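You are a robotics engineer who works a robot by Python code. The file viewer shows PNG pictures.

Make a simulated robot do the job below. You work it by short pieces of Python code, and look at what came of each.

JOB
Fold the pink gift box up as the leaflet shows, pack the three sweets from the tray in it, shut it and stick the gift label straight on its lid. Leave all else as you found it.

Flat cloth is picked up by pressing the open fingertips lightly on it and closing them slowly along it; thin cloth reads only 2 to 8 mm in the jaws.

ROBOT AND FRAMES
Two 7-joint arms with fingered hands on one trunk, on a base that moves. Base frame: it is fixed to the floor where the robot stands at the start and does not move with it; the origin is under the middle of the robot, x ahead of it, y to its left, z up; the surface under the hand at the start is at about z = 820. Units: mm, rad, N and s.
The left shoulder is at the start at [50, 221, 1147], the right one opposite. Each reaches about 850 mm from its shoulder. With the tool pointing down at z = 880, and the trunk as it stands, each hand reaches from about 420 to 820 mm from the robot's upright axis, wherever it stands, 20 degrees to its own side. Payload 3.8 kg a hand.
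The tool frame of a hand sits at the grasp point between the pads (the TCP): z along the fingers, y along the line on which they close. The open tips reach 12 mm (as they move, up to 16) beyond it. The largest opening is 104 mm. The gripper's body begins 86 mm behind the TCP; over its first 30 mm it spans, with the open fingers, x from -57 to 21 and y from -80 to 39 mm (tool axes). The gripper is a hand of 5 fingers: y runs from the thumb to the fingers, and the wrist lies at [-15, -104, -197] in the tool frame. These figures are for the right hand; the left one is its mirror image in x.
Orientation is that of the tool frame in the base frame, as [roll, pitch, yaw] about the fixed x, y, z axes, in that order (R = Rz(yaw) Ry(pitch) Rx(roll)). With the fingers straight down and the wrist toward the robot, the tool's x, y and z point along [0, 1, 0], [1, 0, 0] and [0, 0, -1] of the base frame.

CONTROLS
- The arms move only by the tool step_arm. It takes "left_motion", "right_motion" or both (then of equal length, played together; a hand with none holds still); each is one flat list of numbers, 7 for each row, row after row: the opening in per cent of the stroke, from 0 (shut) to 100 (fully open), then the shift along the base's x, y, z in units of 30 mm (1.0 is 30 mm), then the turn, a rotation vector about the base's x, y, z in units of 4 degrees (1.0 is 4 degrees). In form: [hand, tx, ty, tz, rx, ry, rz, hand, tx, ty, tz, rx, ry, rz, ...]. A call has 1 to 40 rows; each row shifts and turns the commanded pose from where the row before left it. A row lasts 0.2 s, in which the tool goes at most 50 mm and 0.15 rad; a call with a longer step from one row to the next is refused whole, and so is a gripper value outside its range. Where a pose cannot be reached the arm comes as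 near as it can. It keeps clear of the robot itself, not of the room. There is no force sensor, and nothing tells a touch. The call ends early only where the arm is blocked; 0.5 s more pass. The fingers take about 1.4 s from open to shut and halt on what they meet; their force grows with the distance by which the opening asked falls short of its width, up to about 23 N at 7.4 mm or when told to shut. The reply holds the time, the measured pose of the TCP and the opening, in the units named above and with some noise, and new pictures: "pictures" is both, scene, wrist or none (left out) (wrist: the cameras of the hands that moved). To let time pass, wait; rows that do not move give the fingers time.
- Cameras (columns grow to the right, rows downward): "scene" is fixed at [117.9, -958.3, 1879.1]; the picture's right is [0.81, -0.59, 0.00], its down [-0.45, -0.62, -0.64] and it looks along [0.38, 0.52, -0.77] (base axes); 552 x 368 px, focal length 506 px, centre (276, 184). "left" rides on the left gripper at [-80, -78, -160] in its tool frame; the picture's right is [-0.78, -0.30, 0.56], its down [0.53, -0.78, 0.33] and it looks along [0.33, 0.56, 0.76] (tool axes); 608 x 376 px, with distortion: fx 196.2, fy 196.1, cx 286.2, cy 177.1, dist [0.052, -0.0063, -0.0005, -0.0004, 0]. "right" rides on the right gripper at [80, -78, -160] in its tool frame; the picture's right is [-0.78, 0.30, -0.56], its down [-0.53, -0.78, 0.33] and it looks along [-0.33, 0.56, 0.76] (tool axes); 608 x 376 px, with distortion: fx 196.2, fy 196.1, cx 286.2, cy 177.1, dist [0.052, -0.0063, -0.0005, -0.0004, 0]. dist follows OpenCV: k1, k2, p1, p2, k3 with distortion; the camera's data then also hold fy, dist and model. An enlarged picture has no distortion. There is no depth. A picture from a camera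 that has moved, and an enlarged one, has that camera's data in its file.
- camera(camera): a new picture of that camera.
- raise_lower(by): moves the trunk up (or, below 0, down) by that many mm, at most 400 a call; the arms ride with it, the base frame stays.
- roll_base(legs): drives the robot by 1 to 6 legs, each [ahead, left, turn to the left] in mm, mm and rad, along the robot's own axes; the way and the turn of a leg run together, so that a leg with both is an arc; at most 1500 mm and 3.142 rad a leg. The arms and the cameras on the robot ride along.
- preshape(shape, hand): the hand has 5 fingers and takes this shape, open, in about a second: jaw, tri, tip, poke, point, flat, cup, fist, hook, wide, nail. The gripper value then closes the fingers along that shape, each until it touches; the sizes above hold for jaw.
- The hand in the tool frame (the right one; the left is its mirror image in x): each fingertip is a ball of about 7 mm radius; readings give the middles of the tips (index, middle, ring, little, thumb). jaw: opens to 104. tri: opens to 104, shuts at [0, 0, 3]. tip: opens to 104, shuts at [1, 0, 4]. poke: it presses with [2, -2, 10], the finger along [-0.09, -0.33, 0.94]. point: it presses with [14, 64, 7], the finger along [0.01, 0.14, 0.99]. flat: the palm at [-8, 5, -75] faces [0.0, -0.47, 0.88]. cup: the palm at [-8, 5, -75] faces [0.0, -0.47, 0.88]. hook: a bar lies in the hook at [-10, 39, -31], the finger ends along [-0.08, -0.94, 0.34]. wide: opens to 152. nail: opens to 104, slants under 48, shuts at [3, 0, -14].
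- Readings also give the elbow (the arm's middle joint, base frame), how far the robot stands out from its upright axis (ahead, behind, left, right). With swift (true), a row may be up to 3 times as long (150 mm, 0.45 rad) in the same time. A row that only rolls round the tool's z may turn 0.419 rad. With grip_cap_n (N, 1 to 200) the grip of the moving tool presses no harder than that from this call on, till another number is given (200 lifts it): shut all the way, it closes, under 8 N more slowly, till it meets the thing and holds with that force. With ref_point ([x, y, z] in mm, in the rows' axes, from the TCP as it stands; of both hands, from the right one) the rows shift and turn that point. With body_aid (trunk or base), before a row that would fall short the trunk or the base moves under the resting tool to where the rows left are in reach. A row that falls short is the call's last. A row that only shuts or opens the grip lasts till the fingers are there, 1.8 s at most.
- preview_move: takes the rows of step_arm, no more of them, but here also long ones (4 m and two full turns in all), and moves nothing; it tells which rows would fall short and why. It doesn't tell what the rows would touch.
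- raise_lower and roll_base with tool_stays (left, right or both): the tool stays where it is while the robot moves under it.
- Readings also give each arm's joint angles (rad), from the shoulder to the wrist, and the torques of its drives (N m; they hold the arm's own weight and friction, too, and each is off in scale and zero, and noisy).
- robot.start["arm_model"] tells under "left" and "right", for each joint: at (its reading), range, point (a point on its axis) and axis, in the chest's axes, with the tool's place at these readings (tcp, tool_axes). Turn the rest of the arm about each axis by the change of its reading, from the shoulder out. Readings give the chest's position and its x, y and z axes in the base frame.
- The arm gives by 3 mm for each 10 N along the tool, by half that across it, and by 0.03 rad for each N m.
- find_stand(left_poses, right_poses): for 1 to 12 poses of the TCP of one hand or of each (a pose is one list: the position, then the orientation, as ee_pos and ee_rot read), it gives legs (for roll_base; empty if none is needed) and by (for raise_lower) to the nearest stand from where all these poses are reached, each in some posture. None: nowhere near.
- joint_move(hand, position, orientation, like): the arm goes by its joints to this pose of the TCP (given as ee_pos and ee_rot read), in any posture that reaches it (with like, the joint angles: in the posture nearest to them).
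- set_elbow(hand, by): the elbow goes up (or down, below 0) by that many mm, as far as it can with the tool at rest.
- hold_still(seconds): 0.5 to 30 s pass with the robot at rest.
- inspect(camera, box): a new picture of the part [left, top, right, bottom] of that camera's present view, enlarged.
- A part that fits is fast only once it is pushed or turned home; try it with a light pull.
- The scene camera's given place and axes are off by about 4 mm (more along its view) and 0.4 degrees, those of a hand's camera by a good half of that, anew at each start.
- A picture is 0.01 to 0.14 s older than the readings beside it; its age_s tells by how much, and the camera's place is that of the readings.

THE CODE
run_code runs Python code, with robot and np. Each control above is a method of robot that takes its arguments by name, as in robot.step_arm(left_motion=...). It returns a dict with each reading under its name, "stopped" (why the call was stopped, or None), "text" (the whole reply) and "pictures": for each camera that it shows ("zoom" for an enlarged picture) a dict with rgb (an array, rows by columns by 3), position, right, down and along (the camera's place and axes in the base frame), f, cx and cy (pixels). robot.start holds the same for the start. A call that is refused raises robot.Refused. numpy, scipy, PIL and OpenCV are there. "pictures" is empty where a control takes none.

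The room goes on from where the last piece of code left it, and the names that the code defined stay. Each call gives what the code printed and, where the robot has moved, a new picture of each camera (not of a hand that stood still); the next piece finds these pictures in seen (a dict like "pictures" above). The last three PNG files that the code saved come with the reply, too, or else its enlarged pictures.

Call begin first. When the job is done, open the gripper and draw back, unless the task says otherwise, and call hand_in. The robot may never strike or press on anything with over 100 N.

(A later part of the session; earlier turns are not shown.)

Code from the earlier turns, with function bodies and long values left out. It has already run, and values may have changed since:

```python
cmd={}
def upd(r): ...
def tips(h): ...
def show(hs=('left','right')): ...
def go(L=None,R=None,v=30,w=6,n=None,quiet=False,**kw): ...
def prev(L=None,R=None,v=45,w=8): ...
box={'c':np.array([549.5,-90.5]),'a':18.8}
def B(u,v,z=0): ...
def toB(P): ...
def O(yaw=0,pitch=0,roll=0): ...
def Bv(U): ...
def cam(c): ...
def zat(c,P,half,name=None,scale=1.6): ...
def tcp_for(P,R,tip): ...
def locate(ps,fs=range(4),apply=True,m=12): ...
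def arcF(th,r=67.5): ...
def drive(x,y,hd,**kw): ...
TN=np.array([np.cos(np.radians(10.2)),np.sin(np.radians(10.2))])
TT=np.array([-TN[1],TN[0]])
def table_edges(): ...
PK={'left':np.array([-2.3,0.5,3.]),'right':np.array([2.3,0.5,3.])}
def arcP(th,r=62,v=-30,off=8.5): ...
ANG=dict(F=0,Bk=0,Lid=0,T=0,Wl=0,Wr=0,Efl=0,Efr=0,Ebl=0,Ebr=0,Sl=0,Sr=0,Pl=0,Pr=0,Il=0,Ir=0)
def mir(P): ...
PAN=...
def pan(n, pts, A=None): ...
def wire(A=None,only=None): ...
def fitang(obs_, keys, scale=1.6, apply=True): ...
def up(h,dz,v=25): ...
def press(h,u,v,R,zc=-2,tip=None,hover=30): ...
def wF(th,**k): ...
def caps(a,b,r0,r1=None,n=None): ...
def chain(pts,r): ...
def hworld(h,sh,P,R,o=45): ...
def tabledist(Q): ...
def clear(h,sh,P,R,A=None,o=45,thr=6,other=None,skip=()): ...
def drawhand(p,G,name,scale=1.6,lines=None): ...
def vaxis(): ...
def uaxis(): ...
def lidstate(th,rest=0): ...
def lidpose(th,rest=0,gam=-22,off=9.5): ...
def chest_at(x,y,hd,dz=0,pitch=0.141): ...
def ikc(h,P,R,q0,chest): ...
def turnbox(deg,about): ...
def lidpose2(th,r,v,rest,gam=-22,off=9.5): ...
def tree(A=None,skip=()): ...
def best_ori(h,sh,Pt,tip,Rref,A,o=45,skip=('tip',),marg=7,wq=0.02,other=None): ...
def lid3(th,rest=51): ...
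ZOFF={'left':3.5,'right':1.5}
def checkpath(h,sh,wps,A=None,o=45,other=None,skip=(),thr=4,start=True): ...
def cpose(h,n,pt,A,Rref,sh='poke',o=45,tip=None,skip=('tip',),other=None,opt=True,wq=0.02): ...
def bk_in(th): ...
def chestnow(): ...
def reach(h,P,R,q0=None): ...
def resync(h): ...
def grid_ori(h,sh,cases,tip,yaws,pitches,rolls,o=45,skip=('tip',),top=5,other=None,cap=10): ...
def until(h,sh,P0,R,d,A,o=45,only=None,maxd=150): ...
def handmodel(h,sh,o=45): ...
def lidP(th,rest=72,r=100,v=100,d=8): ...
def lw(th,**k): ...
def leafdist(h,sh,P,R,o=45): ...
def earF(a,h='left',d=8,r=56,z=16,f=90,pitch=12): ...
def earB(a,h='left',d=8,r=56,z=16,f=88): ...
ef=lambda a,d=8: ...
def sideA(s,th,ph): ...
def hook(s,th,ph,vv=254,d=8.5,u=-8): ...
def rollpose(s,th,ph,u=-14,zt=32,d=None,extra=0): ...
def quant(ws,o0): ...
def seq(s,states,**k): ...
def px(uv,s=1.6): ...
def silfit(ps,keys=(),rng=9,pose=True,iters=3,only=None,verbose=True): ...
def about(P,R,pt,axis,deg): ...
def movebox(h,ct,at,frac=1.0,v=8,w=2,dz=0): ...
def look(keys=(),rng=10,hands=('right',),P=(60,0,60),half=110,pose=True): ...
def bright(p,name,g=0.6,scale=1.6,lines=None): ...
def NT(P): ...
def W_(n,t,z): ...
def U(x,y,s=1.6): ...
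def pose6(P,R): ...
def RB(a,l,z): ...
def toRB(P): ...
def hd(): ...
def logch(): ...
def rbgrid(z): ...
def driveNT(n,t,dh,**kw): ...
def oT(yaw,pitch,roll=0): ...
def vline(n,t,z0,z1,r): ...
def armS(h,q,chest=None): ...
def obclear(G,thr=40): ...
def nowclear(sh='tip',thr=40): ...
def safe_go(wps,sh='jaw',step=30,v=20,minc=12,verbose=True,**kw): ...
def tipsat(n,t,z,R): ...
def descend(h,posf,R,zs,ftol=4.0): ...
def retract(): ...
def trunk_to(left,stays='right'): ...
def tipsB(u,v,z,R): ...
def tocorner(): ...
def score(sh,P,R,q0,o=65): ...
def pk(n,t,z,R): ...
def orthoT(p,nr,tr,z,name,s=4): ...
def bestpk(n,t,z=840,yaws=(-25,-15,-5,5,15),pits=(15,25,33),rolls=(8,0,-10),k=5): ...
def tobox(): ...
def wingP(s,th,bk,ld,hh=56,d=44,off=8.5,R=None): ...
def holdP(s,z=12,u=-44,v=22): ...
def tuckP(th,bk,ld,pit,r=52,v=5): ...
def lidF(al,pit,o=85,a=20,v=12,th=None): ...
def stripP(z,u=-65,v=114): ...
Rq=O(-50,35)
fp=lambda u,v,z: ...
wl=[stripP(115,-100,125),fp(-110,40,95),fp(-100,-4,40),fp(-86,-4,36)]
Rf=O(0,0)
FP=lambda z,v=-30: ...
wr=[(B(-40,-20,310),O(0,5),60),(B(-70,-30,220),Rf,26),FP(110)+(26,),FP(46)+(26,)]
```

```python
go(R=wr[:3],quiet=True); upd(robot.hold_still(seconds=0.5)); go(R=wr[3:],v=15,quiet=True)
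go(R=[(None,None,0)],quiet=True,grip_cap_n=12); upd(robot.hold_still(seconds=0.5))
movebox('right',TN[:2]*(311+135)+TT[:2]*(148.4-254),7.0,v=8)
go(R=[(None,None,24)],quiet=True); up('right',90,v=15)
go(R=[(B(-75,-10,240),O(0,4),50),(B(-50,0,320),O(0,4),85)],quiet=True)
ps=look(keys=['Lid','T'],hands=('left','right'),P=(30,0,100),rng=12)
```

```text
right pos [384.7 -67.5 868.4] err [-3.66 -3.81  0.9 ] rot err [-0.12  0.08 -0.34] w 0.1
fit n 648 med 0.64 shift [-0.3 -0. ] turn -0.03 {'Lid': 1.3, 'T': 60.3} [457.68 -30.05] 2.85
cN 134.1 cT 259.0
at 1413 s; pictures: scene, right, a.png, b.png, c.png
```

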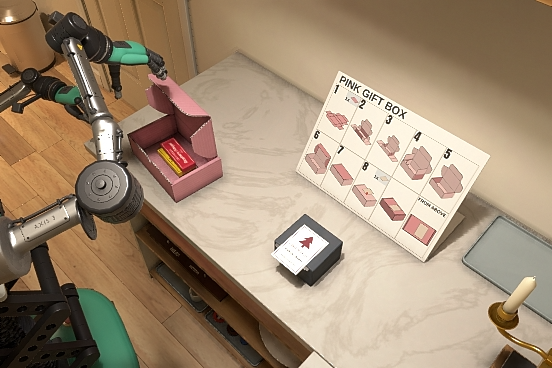

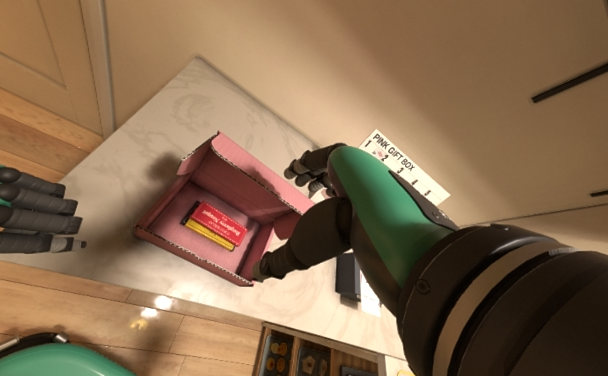

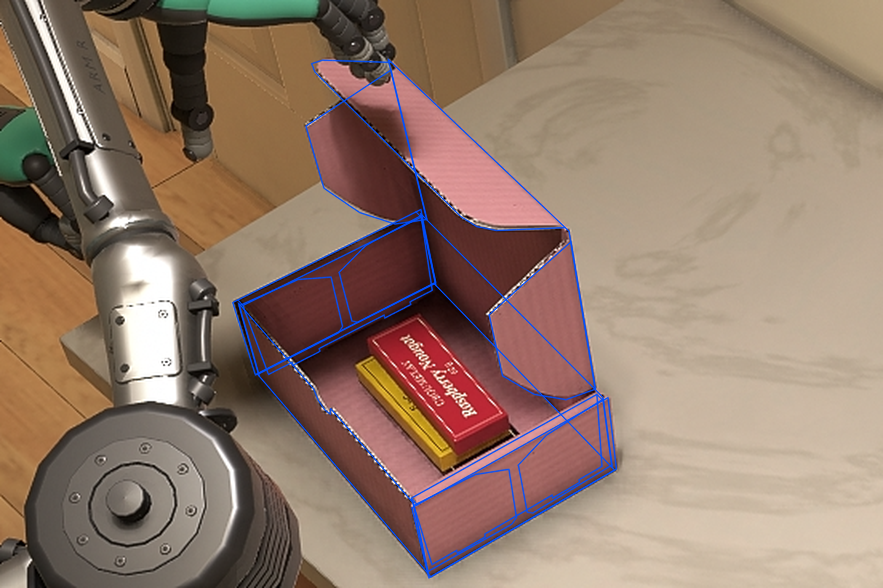

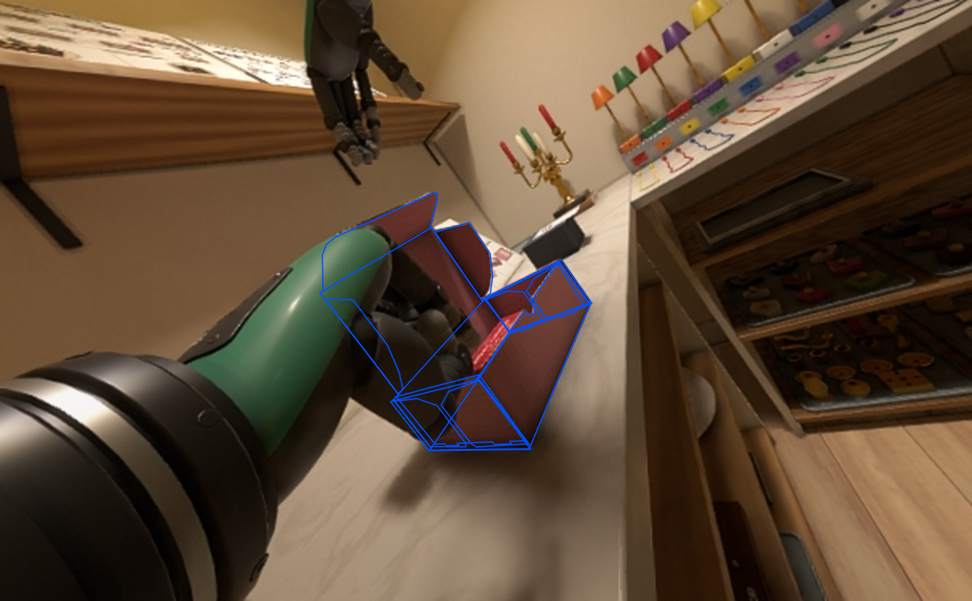

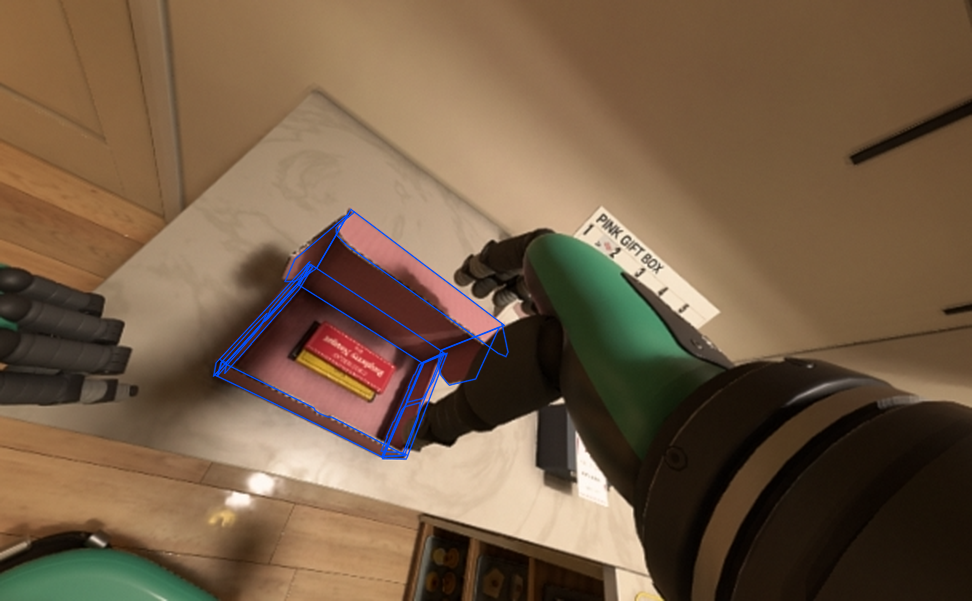

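```python
def closeP(al,th,r=44,a=25,v=68,both=True,pit=None,o=None,gap=0):
    A={'Bk':90.5,'Lid':al,'T':th,'Wl':80 if al<18 else 87,'Wr':89}
    Pt=pan('T',(290+r,v,-8.5-gap),A); Pf=pan('Lid',(290-a,v,-8.5),A)
    d=Pf-Pt; p=np.degrees(np.arctan2(d[2],d[0])); sep=np.hypot(d[0],d[2])
    if not both: p=pit; sep=o*1.04+14
    R=O(0,p); return (tcp_for(Bv(Pt)+[0,0,ZOFF['right']],R,np.array([0,-sep/2,2.8])),R,float((sep-14)/1.04)),A
PH1=[dict(al=al,th=th,both=False,pit=-4,o=54) for al,th in [(1,58),(8,63),(16,67),(24,72),(32,76)]]+[dict(al=al,th=th) for al,th in [(42,73),(50,70),(57,69)]]
PH2=[dict(al=al,th=th) for al,th in [(58,80),(58,92),(59,100),(60,106),(64,106),(68,106)]]
Rs,x=best_ori('left','poke',B(83.5,92,52),PK['left'],O(-25,0,-52),{'Lid':1},wq=0.01); print(x)
SP=(tcp_for(B(83.5,92,52+3),Rs,PK['left']),Rs); oth=hworld('left','poke',SP[0]-[0,0,3],Rs)
print(clear('left','poke',SP[0]-[0,0,3],Rs,skip=('tip',)))
for k in PH1+PH2:
    (P,R,o),A=closeP(**k); print(k['al'],k['th'],toB(P),'pitch',round(np.degrees(np.arcsin(R.apply([0,1,0])[2]))),'o',round(o),clear('right','jaw',P-[0,0,ZOFF['right']],R,A,o=o,thr=3,other=oth),'tip',pan('T',(357,0),A)[[0,2]])
W1=quant([closeP(**k)[0] for k in PH1],54); W2=quant([closeP(**k)[0] for k in PH2],W1[-1][2])
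ap=[(W1[0][0]+[0,0,50],W1[0][1],54),(W1[0][0]+[0,0,8],W1[0][1],54)]
checkpath('right','jaw',ap,o=60); prev(R=ap+W1+W2)
wl=[(SP[0]+vaxis()*90-uaxis()*40+[0,0,50],Rs),(SP[0]+vaxis()*60+uaxis()*12+[0,0,5],Rs),(SP[0]+uaxis()*10,Rs)]
checkpath('left','poke',wl); prev(L=wl+[SP])
```

```text
[ 8.08  8.72 -4.26]
['thumb:Sl 5']
1 58 [ 70.68  68.   250.45] pitch -4 o 54 ['ttip:T 0'] tip [ 11.36 251.45]
8 63 [ 47.67  68.   241.28] pitch -4 o 54 ['ttip:T 0'] tip [-12.02 237.17]
16 67 [ 24.27  68.   228.32] pitch -4 o 54 ['ttip:T 0'] tip [-34.74 219.13]
24 72 [  3.46  68.   211.3 ] pitch -4 o 54 ['ttip:T 0'] tip [-53.62 196.9 ]
32 76 [-14.    68.   192.31] pitch -4 o 54 ['ttip:T 0'] tip [-68.31 173.61]
42 73 [-34.8   68.   173.35] pitch -1 o 51 ['tip:Lid 0', 'ttip:T 0'] tip [-85.22 150.69]
50 70 [-47.63  68.   158.53] pitch 5 o 51 ['tip:Lid 0', 'ttip:T 0'] tip [-96.36 130.91]
57 69 [-56.93  68.   143.58] pitch 11 o 51 ['tip:Lid 0', 'ttip:T 0'] tip [-102.86  110.78]
58 80 [-56.14  68.   137.57] pitch 19 o 49 ['tip:Lid 0', 'ttip:T 0'] tip [-94.73  98.32]
58 92 [-53.27  68.   134.02] pitch 27 o 46 ['tip:Lid 0', 'ttip:T 0'] tip [-83.33  90.18]
59 100 [-51.95  68.   129.86] pitch 34 o 43 ['tip:Lid 0', 'ttip:T 0'] tip [-75.1   83.58]
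60 106 [-50.95  68.   126.48] pitch 39 o 41 ['tip:Lid 0', 'ttip:T 0'] tip [-68.54  79.  ]
64 106 [-54.17  68.   117.72] pitch 43 o 41 ['tip:Lid 0', 'ttip:T 0'] tip [-68.61  69.12]
68 106 [-56.77  68.   108.75] pitch 47 o 41 ['tip:Lid 0', 'ttip:T 0'] tip [-68.    59.27]
path right clear
right hand would fall short: row 4 (row 4: joint 2 at its end (1 is at the shoulder); short by 5.0 mm and 0.0 rad; another posture of the arm reaches the last pose; with body_aid the robot looks for a place from which the rows are in reach)
right fingertips at the last pose, as now bent (base frame): [[433.0, 40.0, 961.0], [434.0, 23.0, 961.0], [432.0, 7.0, 965.0], [420.0, -8.0, 973.0], [362.0, 31.0, 886.0]]
path left clear
every row is in reach
left fingertips at the last pose, as now bent (base frame): [[538.0, 67.0, 873.0], [559.0, 107.0, 898.0], [561.0, 124.0, 892.0], [566.0, 137.0, 888.0], [554.0, 93.0, 905.0]]
at 1413 s; pictures: scene
```

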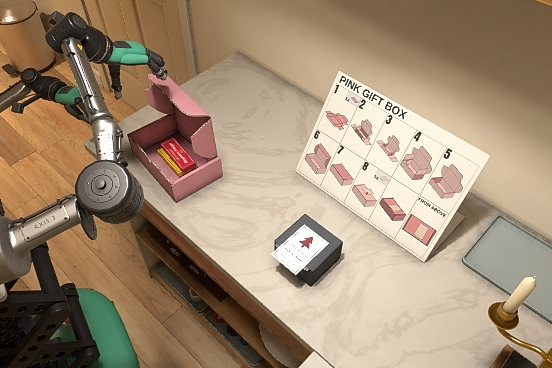

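```python
driveNT(-105,5,-14,tool_stays='both'); resync('left'); resync('right')
prev(L=wl+[SP]); prev(R=ap+W1+W2)
```

```text
['clock: 1415.5', 'trunk travel left (down, up): [-228.0, 229.0]', 'robot x, y, heading: [-105.7, -9.9, -0.068]', 'chest position: [-93.6, -12.2, 1155.3]']
at [-106.    9.] -14.1 stopped None
every row is in reach
left fingertips at the last pose, as now bent (base frame): [[538.0, 66.0, 873.0], [559.0, 106.0, 898.0], [561.0, 123.0, 893.0], [566.0, 135.0, 889.0], [554.0, 92.0, 905.0]]
every row is in reach
right fingertips at the last pose, as now bent (base frame): [[435.0, 42.0, 961.0], [435.0, 25.0, 961.0], [434.0, 9.0, 964.0], [423.0, -8.0, 975.0], [364.0, 32.0, 885.0]]
at 1419 s; pictures: scene
```

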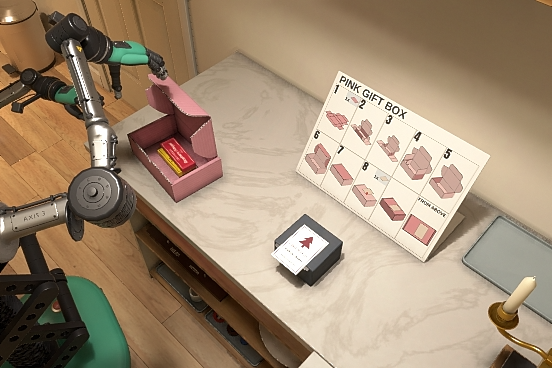

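```python
go(L=wl,quiet=True); go(L=[(SP[0]+uaxis()*1.5,SP[1])],v=5); print(toB(tips('left')[0]))
go(R=ap,quiet=True); upd(robot.hold_still(seconds=0.5)); show(['right']); print(toB(tips('right'))[[0,4]])
go(R=W1[:5],v=8,w=3)
ANG.update(Lid=31,T=76,Wl=86)
ps=look(keys=['Lid','T'],hands=('left','right'),P=(20,0,100),rng=12)
```

```text
left pos [538.5  70.  872.7] err [-0.76  0.35 -0.68] rot err [-0.21 -0.01 -0.17] w 0.2
[84.54 92.42 53.48]
right pos [ 525.1   40.  1076.3] err [ 0.21 -1.39 -0.15] rot err [ 0.12 -0.18  0.02] w 56.2
[[105.48  73.03 252.09]
 [ 34.82  66.09 257.89]]
right pos [ 441.4   35.7 1015. ] err [ 1.09 -1.47  4.69] rot err [ 0.27 -0.74  0.19] w 55.7
fit n 436 med 1.09 shift [-1.2  0.1] turn -0.64 {'Lid': 24.7, 'T': 89.8} [453.41 -30.24] 4.62
cN 129.9 cT 258.5
at 1430 s; pictures: scene, right, left, a.png, b.png, c.png
```

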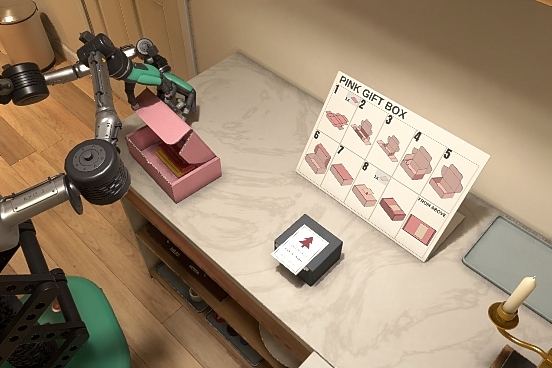

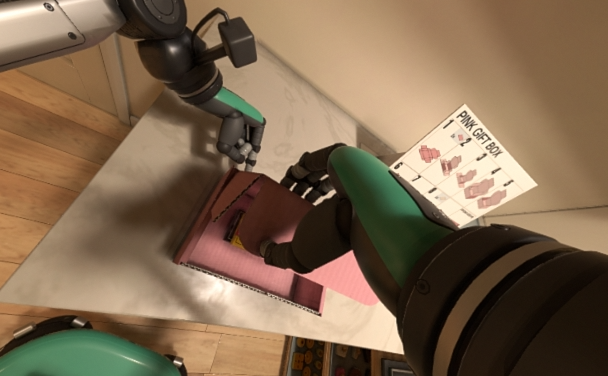

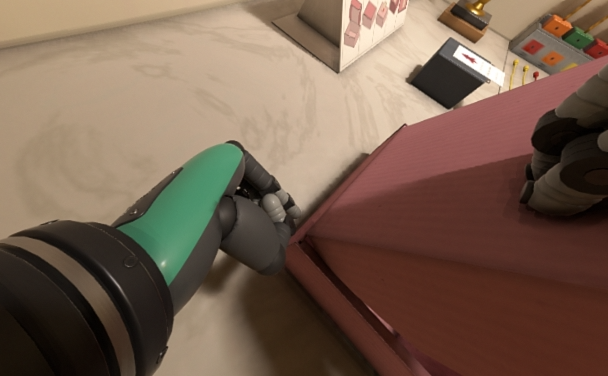

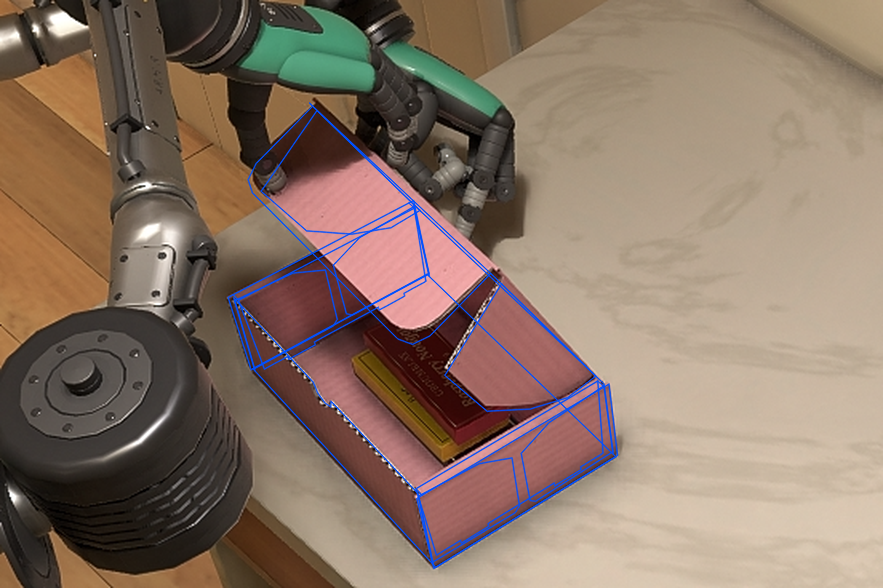

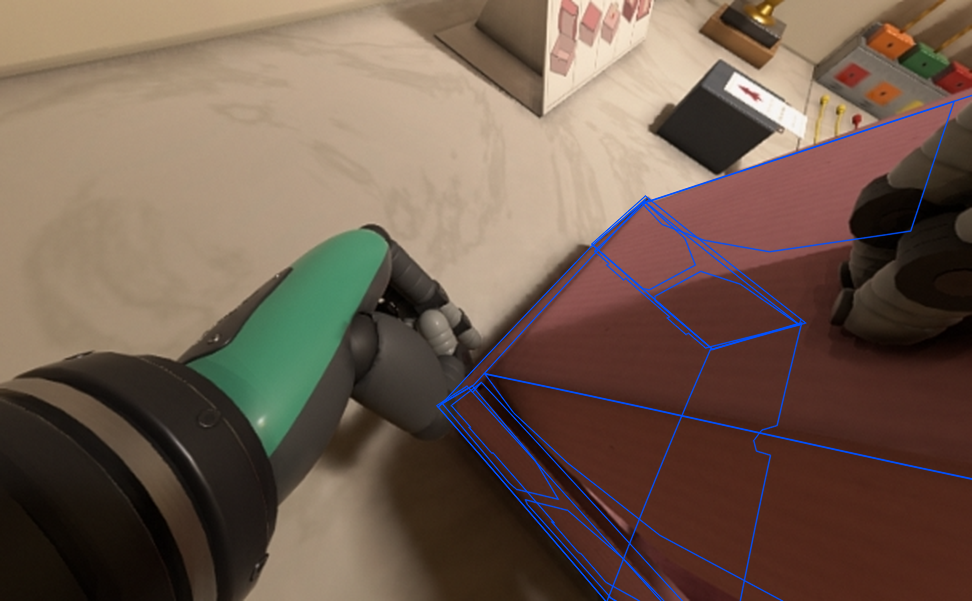

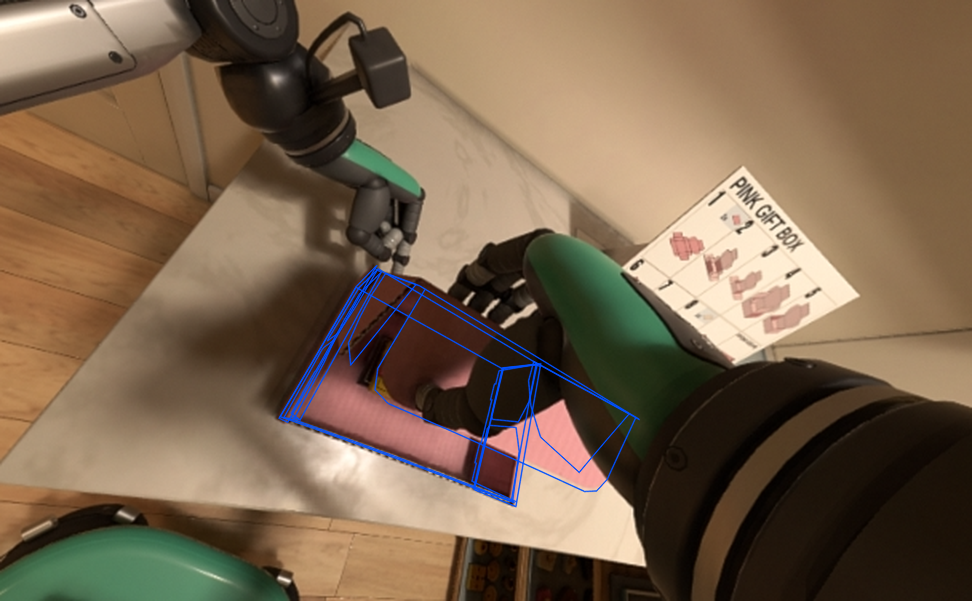

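```python
import inspect as _i
show()
print(ANG)
```

```text
left pos [538.9  69.7 872.7] err [-0.36  0.05 -0.68] rot err [-0.21 -0.01 -0.17] w 0.2
right pos [ 441.4   35.7 1015. ] err [ 1.09 -1.47  4.69] rot err [ 0.27 -0.74  0.19] w 55.7
{'F': 91, 'Bk': 90.5, 'Lid': 24.657843698106536, 'T': 89.81917534840574, 'Wl': 86, 'Wr': 88, 'Efl': 89, 'Efr': 90, 'Ebl': 89, 'Ebr': 89, 'Sl': 90, 'Sr': 90, 'Pl': 90.0, 'Pr': 90.0, 'Il': 90.0, 'Ir': 90.0}
at 1430 s; pictures: none, as the robot has not moved
```

```python
p1=zat('left',B(40,108,75),90,'a.png')
p2=zat('scene',B(20,0,90),70,'b.png')
p3=cam('right')
from PIL import Image
Image.fromarray(p3['rgb']).resize((1216,752)).save('c.png')
```

```text
at 1430 s; pictures: a.png, b.png, c.png
```

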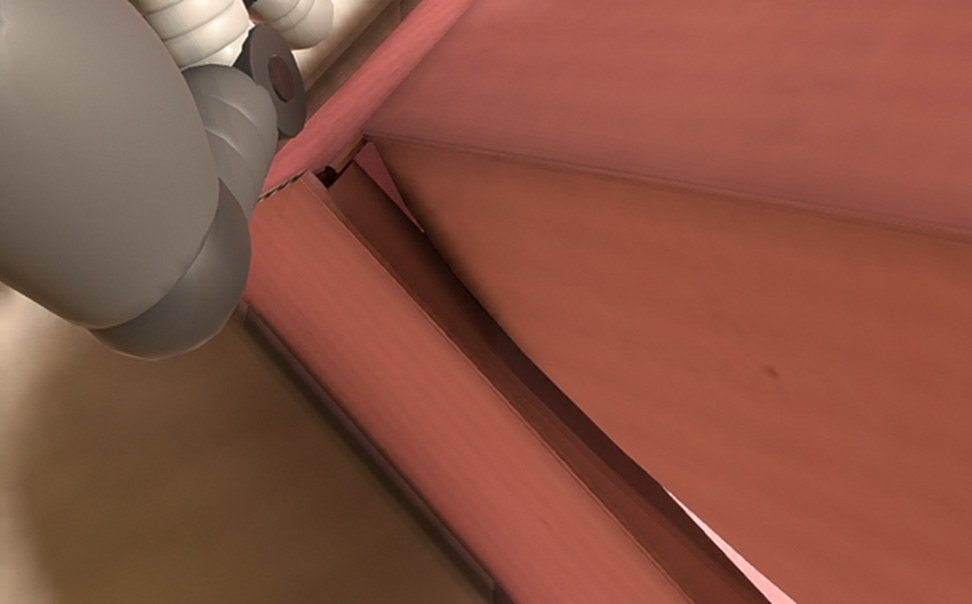

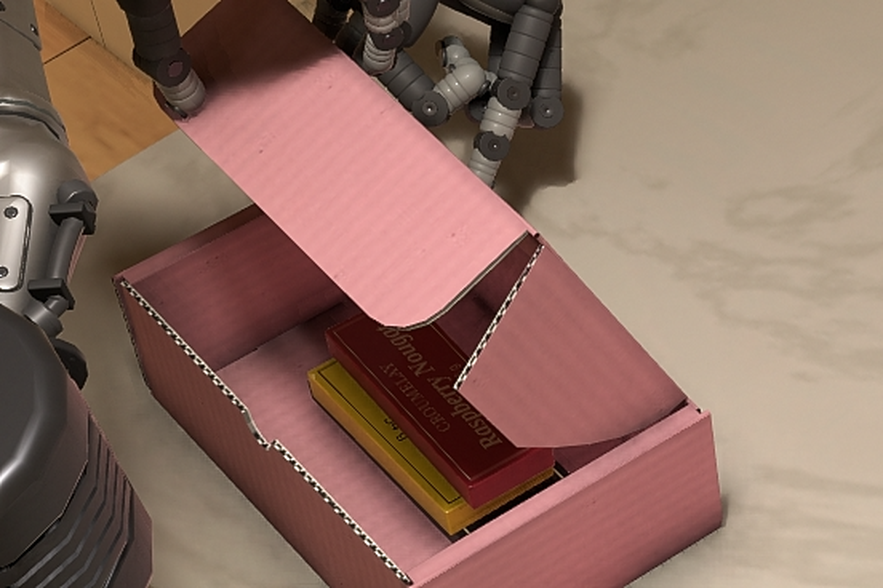

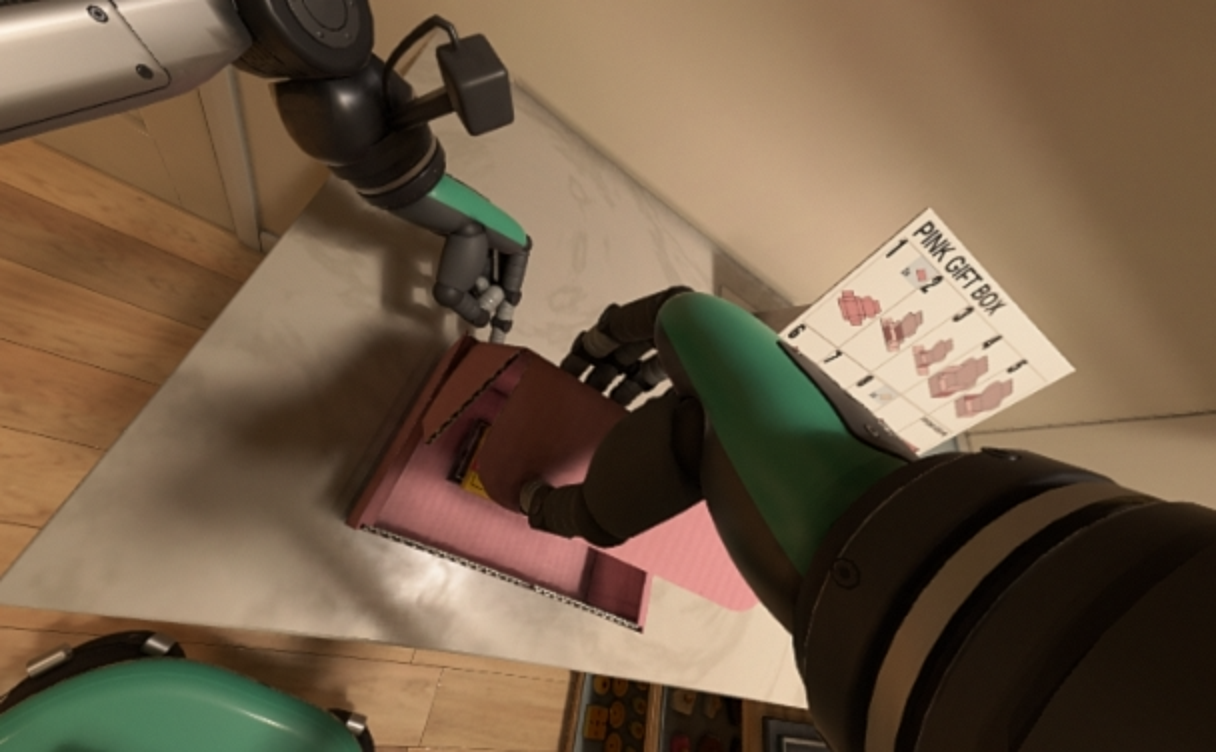

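```python
ps=look(keys=('Lid','T'),hands=('right','left'),P=(20,0,90),half=80)
print(box,ANG['Lid'],ANG['T'])
print(tipsB('right'))
print(tipsB('left'))
for al,th in [(25,88),(32,82),(42,76),(50,72),(57,70),(58,80),(58,92),(59,100),(60,106),(64,106),(68,106)]:
    (P,R,o),A=closeP(al,th)
    print(al,th,np.round(toB(P),1),round(o,1),np.round(np.degrees(np.arcsin(R[2,1])),1))
print(np.round(toB(cmd['right'][0]),1),cmd['right'][2])
```

```text
fit n 494 med 1.08 shift [-2.6 -0.3] turn 0.01 {'Lid': 22.8, 'T': 87.6} [453.29 -30.92] 4.48
cN 129.6 cT 259.1
{'c': array([453.29, -30.92]), 'a': np.float64(4.475529322138157)} 22.78090513416061 87.59561575533901
Traceback (most recent call last):
  File "code228", line 3, in <module>
    print(tipsB('right'))
          ~~~~~^^^^^^^^^
TypeError: tipsB() missing 3 required positional arguments: 'v', 'z', and 'R'
at 1430 s; pictures: a.png, b.png, c.png
```

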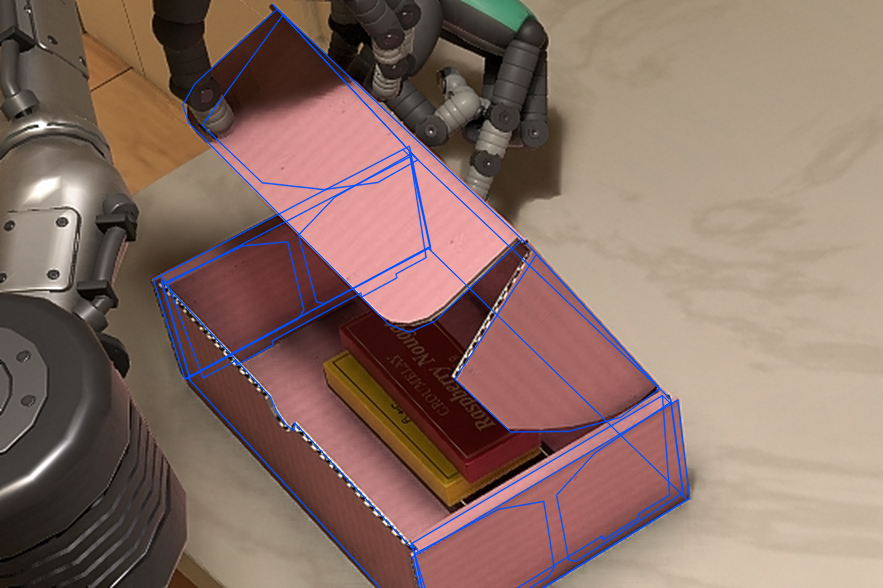

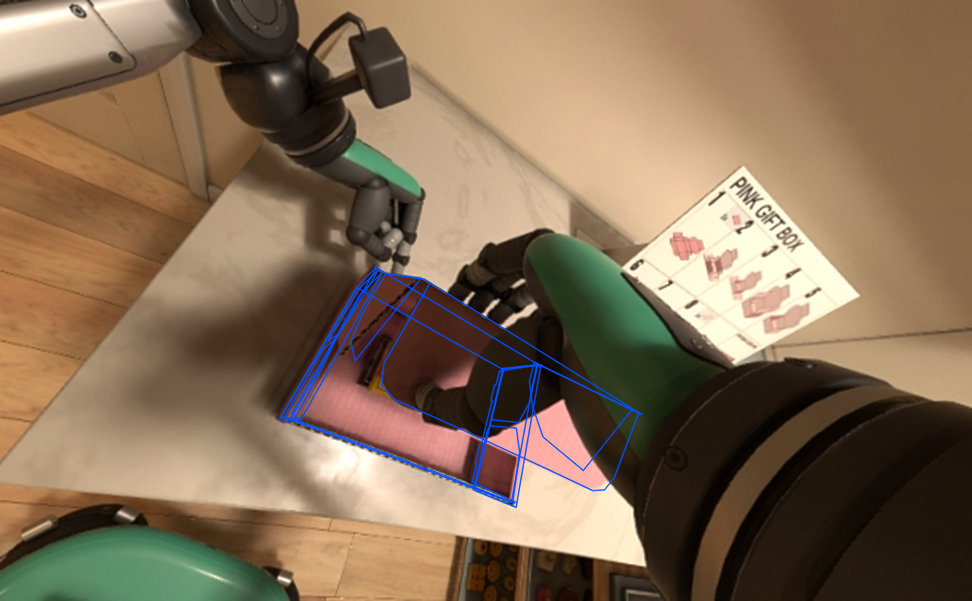

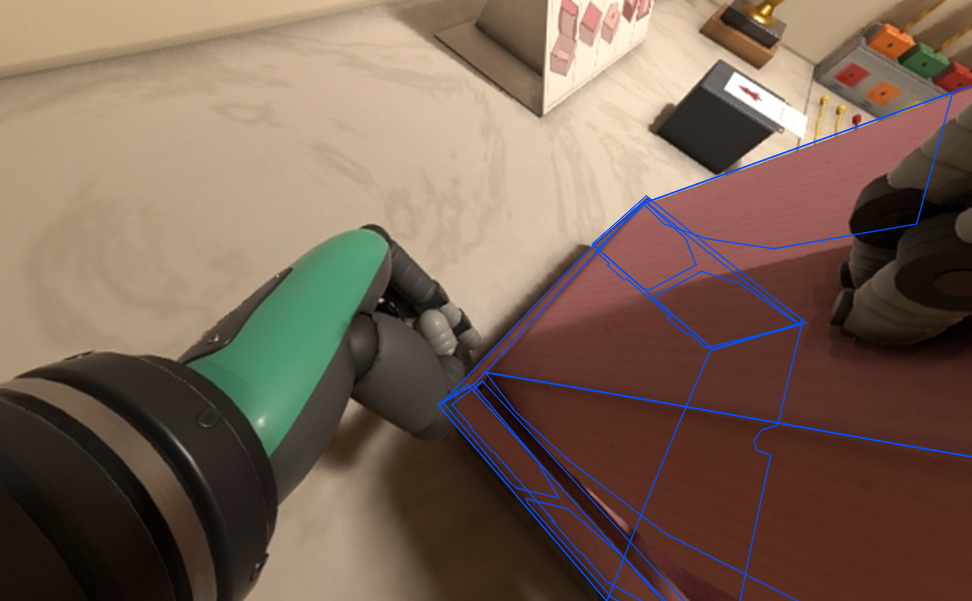

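```python
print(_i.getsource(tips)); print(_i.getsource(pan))
print(np.round([toB(t) for t in tips('right')],1))
print(np.round([toB(t) for t in tips('left')],1))
for al,th in [(25,88),(32,82),(42,76),(50,72),(57,70),(58,80),(58,92),(59,100),(60,106),(64,106),(68,106)]:
    (P,R,o),A=closeP(al,th)
    print(al,th,np.round(toB(P),1),round(o,1),np.round(np.degrees(np.arcsin(R[2,1])),1), 'tip',np.round(pan('T',(357,0,0),A),1))
print(np.round(toB(cmd['right'][0]),1),cmd['right'][2])
```

```text
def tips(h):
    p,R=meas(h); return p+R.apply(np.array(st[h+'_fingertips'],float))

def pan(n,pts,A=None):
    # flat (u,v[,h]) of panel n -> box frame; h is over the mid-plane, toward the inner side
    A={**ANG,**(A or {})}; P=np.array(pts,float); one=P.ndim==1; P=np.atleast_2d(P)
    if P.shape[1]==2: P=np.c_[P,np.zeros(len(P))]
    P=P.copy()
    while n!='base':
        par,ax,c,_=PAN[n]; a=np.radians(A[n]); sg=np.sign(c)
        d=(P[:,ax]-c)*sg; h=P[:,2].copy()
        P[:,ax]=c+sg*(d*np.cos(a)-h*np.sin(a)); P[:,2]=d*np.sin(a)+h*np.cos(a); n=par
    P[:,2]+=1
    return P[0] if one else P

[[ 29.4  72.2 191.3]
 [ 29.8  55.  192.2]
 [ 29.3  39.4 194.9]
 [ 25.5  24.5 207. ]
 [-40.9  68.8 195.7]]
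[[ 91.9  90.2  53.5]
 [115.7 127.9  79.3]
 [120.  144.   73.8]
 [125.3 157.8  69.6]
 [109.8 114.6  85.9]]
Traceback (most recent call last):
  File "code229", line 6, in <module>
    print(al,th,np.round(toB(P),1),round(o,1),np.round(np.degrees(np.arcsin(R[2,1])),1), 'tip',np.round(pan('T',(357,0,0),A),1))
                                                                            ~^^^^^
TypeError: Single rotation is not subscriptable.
at 1430 s; pictures: none, as the robot has not moved
```

```python
for al,th in [(25,88),(32,82),(42,76),(50,72),(57,70),(58,80),(58,92),(59,100),(60,106),(64,106),(68,106)]:
    (P,R,o),A=closeP(al,th)
    print(al,th,np.round(toB(P),1),round(o,1),np.round(np.degrees(np.arcsin(R.as_matrix()[2,1])),1), 'tip',np.round(pan('T',(357,0,0),A),1),'fing',np.round(pan('Lid',(265,68,-8.5),A),1),'thumb',np.round(pan('T',(334,68,-8.5),A),1))
print(np.round(toB(cmd['right'][0]),1),cmd['right'][2])
print(PAN)
```

```text
25 88 [ -1.6  68.  194.9] 47.0 -8.4 tip [-50.8   0.  176.7] fing [ 29.1  68.  184.5] thumb [-33.1  68.  193.7]
32 82 [-16.   68.  187.1] 48.5 -5.3 tip [-65.7   0.  167.1] fing [ 15.8  68.  178.3] thumb [-48.3  68.  184.4]
42 76 [-34.6  68.  172.2] 49.9 0.7 tip [-83.6   0.  147.6] fing [ -1.6  68.  166.8] thumb [-67.5  68.  166. ]
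50 72 [-47.4  68.  157.8] 50.7 6.1 tip [-95.1   0.  128.9] fing [-13.9  68.  155.6] thumb [-80.3  68.  148.4]
57 70 [-56.8  68.  143.2] 51.1 11.8 tip [-102.2    0.   109.9] fing [-23.3  68.  144.4] thumb [-89.1  68.  130.6]
58 80 [-56.1  68.  137.6] 49.0 19.3 tip [-94.7   0.   98.3] fing [-24.6  68.  142.7] thumb [-85.9  68.  121.2]
58 92 [-53.3  68.  134. ] 45.9 27.3 tip [-83.3   0.   90.2] fing [-24.6  68.  142.7] thumb [-79.4  68.  114.4]
59 100 [-51.9  68.  129.9] 43.5 33.7 tip [-75.1   0.   83.6] fing [-25.8  68.  141. ] thumb [-75.   68.  108.1]
60 106 [-50.9  68.  126.5] 41.5 38.9 tip [-68.5   0.   79. ] fing [-27.   68.  139.2] thumb [-71.4  68.  103.4]
64 106 [-54.2  68.  117.7] 41.5 42.9 tip [-68.6   0.   69.1] fing [-31.3  68.  132.1] thumb [-73.2  68.   93.2]
68 106 [-56.8  68.  108.8] 41.5 46.9 tip [-68.    0.   59.3] fing [-35.2  68.  124.7] thumb [-74.3  68.   83. ]
[ -7.6  68.9 192.3] 54.0
{'base': (None, 0, 0, [(-73.5, -116.5), (-73.5, 116.5), (73.5, 116.5), (73.5, -116.5), (-73.5, -116.5)]), 'F': ('base', 0, -73.5, [(-73.5, 113.5), (-146, 113.5), (-146, 11), (-138, 8), (-135, 0), (-138, -8), (-146, -11), (-146, -113.5), (-73.5, -113.5)]), 'Bk': ('base', 0, 73.5, [(73.5, 113.5), (145.5, 113.5), (145.5, -113.5), (73.5, -113.5)]), 'Lid': ('Bk', 0, 145.5, [(145.5, 105), (290, 105), (290, -105), (145.5, -105)]), 'T': ('Lid', 0, 290, [(290, 101), (342, 101), (353, 96), (357, 85), (357, -85), (353, -96), (342, -101), (290, -101)]), 'Wl': ('Lid', 1, 105, [(146, 105), (153, 128), (175, 150), (207, 169), (262, 169), (281, 105), (146, 105)]), 'Wr': ('Lid', 1, -105, [(146, -105), (153, -128), (175, -150), (207, -169), (262, -169), (281, -105), (146, -105)]), 'Ebl': ('Bk', 1, 113.5, [(76, 113.5), (76, 179), (80, 183), (129, 183), (141, 159), (143.5, 113.5), (76, 113.5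)]), 'Ebr': ('Bk', 1, -113.5, [(76, -113.5), (76, -179), (80, -183), (129, -183), (141, -159), (143.5, -113.5), (76, -113.5)]), 'Efl': ('F', 1, 113.5, [(-76, 113.5), (-76, 179), (-80, 183), (-129, 183), (-141, 159), (-143.5, 113.5), (-76, 113.5)]), 'Efr': ('F', 1, -113.5, [(-76, -113.5), (-76, -179), (-80, -183), (-129, -183), (-141, -159), (-143.5, -113.5), (-76, -113.5)]), 'Sl': ('base', 1, 116.5, [(-75, 116.5), (-75, 189), (75, 189), (75, 116.5), (-75, 116.5)]), 'Sr': ('base', 1, -116.5, [(-75, -116.5), (-75, -189), (75, -189), (75, -116.5), (-75, -116.5)]), 'Pl': ('Sl', 1, 189, [(-71, 189), (-71, 196), (71, 196), (71, 189)]), 'Pr': ('Sr', 1, -189, [(-71, -189), (-71, -196), (71, -196), (71, -189)]), 'Il': ('Pl', 1, 196, [(-71, 196), (-68, 267), (-49, 267), (-49, 270), (-27, 270), (-27, 267), (27, 267), (27, 270), (49, 270), (49, 267), (68, 267), (71, 196)]), 'Ir': ('Pr', 1, -196, [(-71, -196), (-68, -267), (-49, -267), (-49, -270), (-27, -270), (-27, -267), (27, -267), (27, -270), (49, -270), (49, -267), (68, -267), (71, -196)])}
at 1430 s; pictures: none, as the robot has not moved
```

```python
tl=toB(tips('left')[0]); print(tl)
dP=B(85.5,90,53.5)-B(*tl)
go(L=[(cmd['left'][0]+dP,cmd['left'][1],0)],v=20,quiet=True)
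ws=quant([closeP(al,th)[0] for al,th in [(27,86),(33,81),(42,76)]],54.0)
print([round(w[2],1) for w in ws])
go(R=ws,v=20,w=4)
ANG.update(Lid=42,T=76)
ps=look(keys=('Lid','T'),hands=('right','left'),P=(0,0,90),half=80)
print(np.round([toB(t) for t in tips('right')],1)); print(np.round(toB(tips('left')[0]),1))
```

```text
[91.94 90.19 53.48]
[47.5, 47.5, 47.5]
right pos [415.9  32.2 997. ] err [ 2.38 -1.97  6.77] rot err [ 0.02 -1.03  0.01] w 53.0
fit n 132 med 0.37 shift [-0.  -0.1] turn -0.01 {'Lid': 39.3, 'T': 91.2} [452.95 -30.45] 7.72
cN 129.4 cT 258.6
[[  7.4  70.4 177.3]
 [  7.6  54.  177.1]
 [  6.8  37.9 180.2]
 [  1.5  23.3 192. ]
 [-58.2  67.7 174.8]]
[90.5 83.4 54.5]
at 1432 s; pictures: scene, right, left, a.png, b.png, c.png
```

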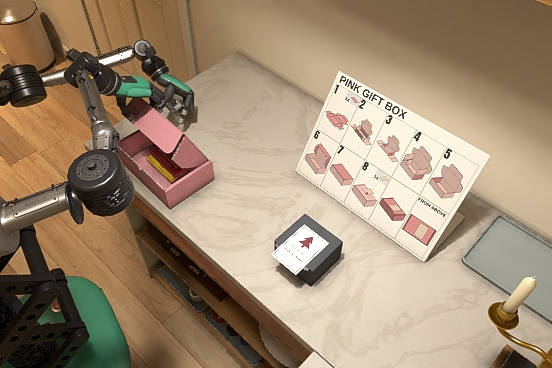

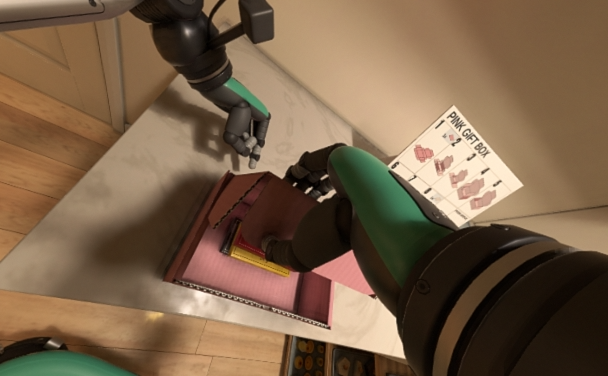

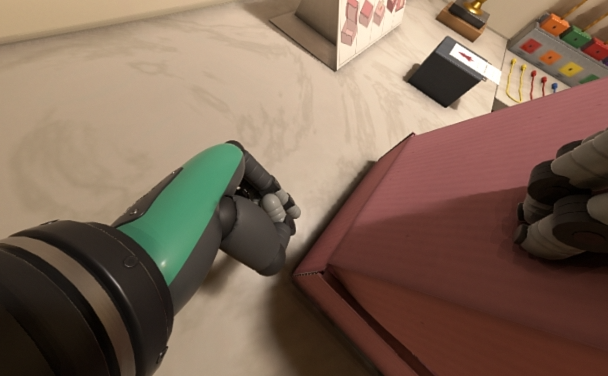

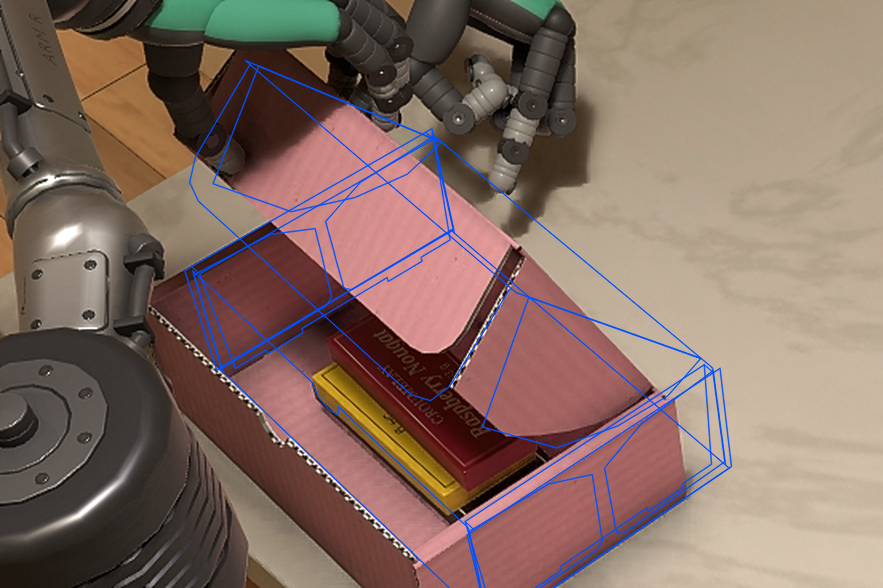

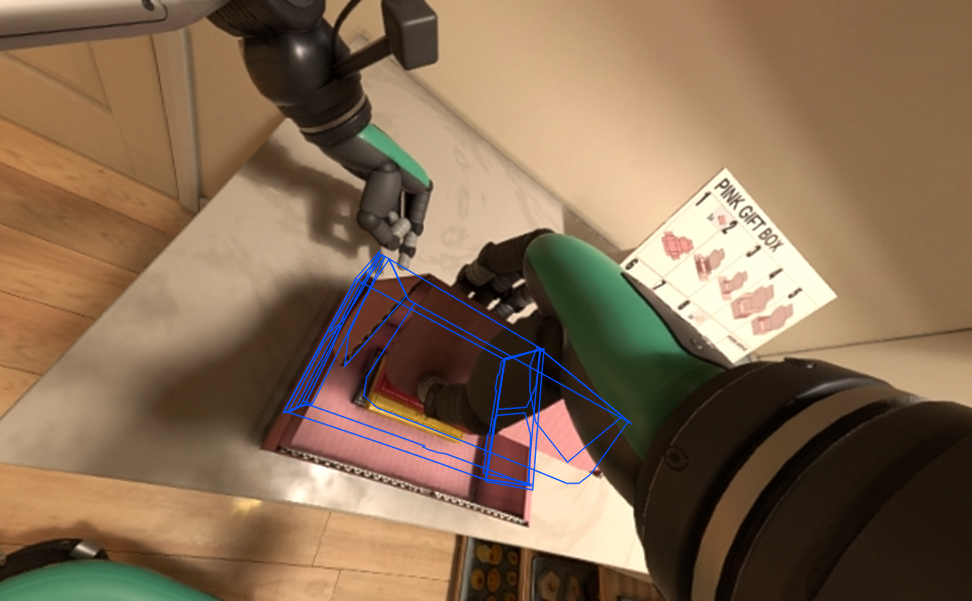

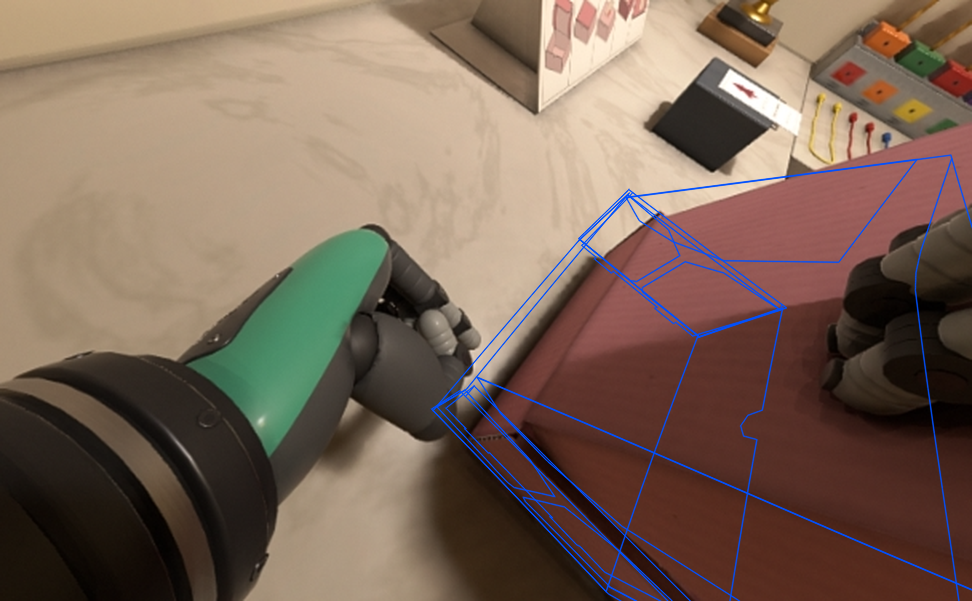

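```python
box['a']=4.5; box['c']=np.array([453.3,-30.9])-24*np.array([np.cos(np.radians(4.5)),np.sin(np.radians(4.5))])
ANG.update(Lid=28,T=88)
ps=look(keys=('Lid','T'),rng=14,hands=('right','left'),P=(0,0,90),half=80)
ps=look(keys=('Lid','T','Bk'),rng=8,hands=('right','left'),P=(0,0,90),half=80)
print(np.round([toB(t) for t in tips('right')],1)); print(np.round(toB(tips('left')[0]),1))
```

```text
fit n 326 med 1.31 shift [-3.1 -0.7] turn 1.31 {'Lid': 25.0, 'T': 96.9} [427.55 -34.03] 5.17
cN 103.8 cT 257.6
fit n 380 med 0.56 shift [-0.1  0.2] turn 0.53 {'Lid': 18.0, 'T': 111.1, 'Bk': 94.9} [429.2 -33.5] 7.57
cN 105.5 cT 257.4
[[ 31.2  70.4 177.3]
 [ 31.4  53.9 177.1]
 [ 30.6  37.8 180.2]
 [ 25.4  23.2 192. ]
 [-34.4  67.5 174.8]]
[114.2  83.5  54.5]
at 1432 s; pictures: a.png, b.png, c.png
```

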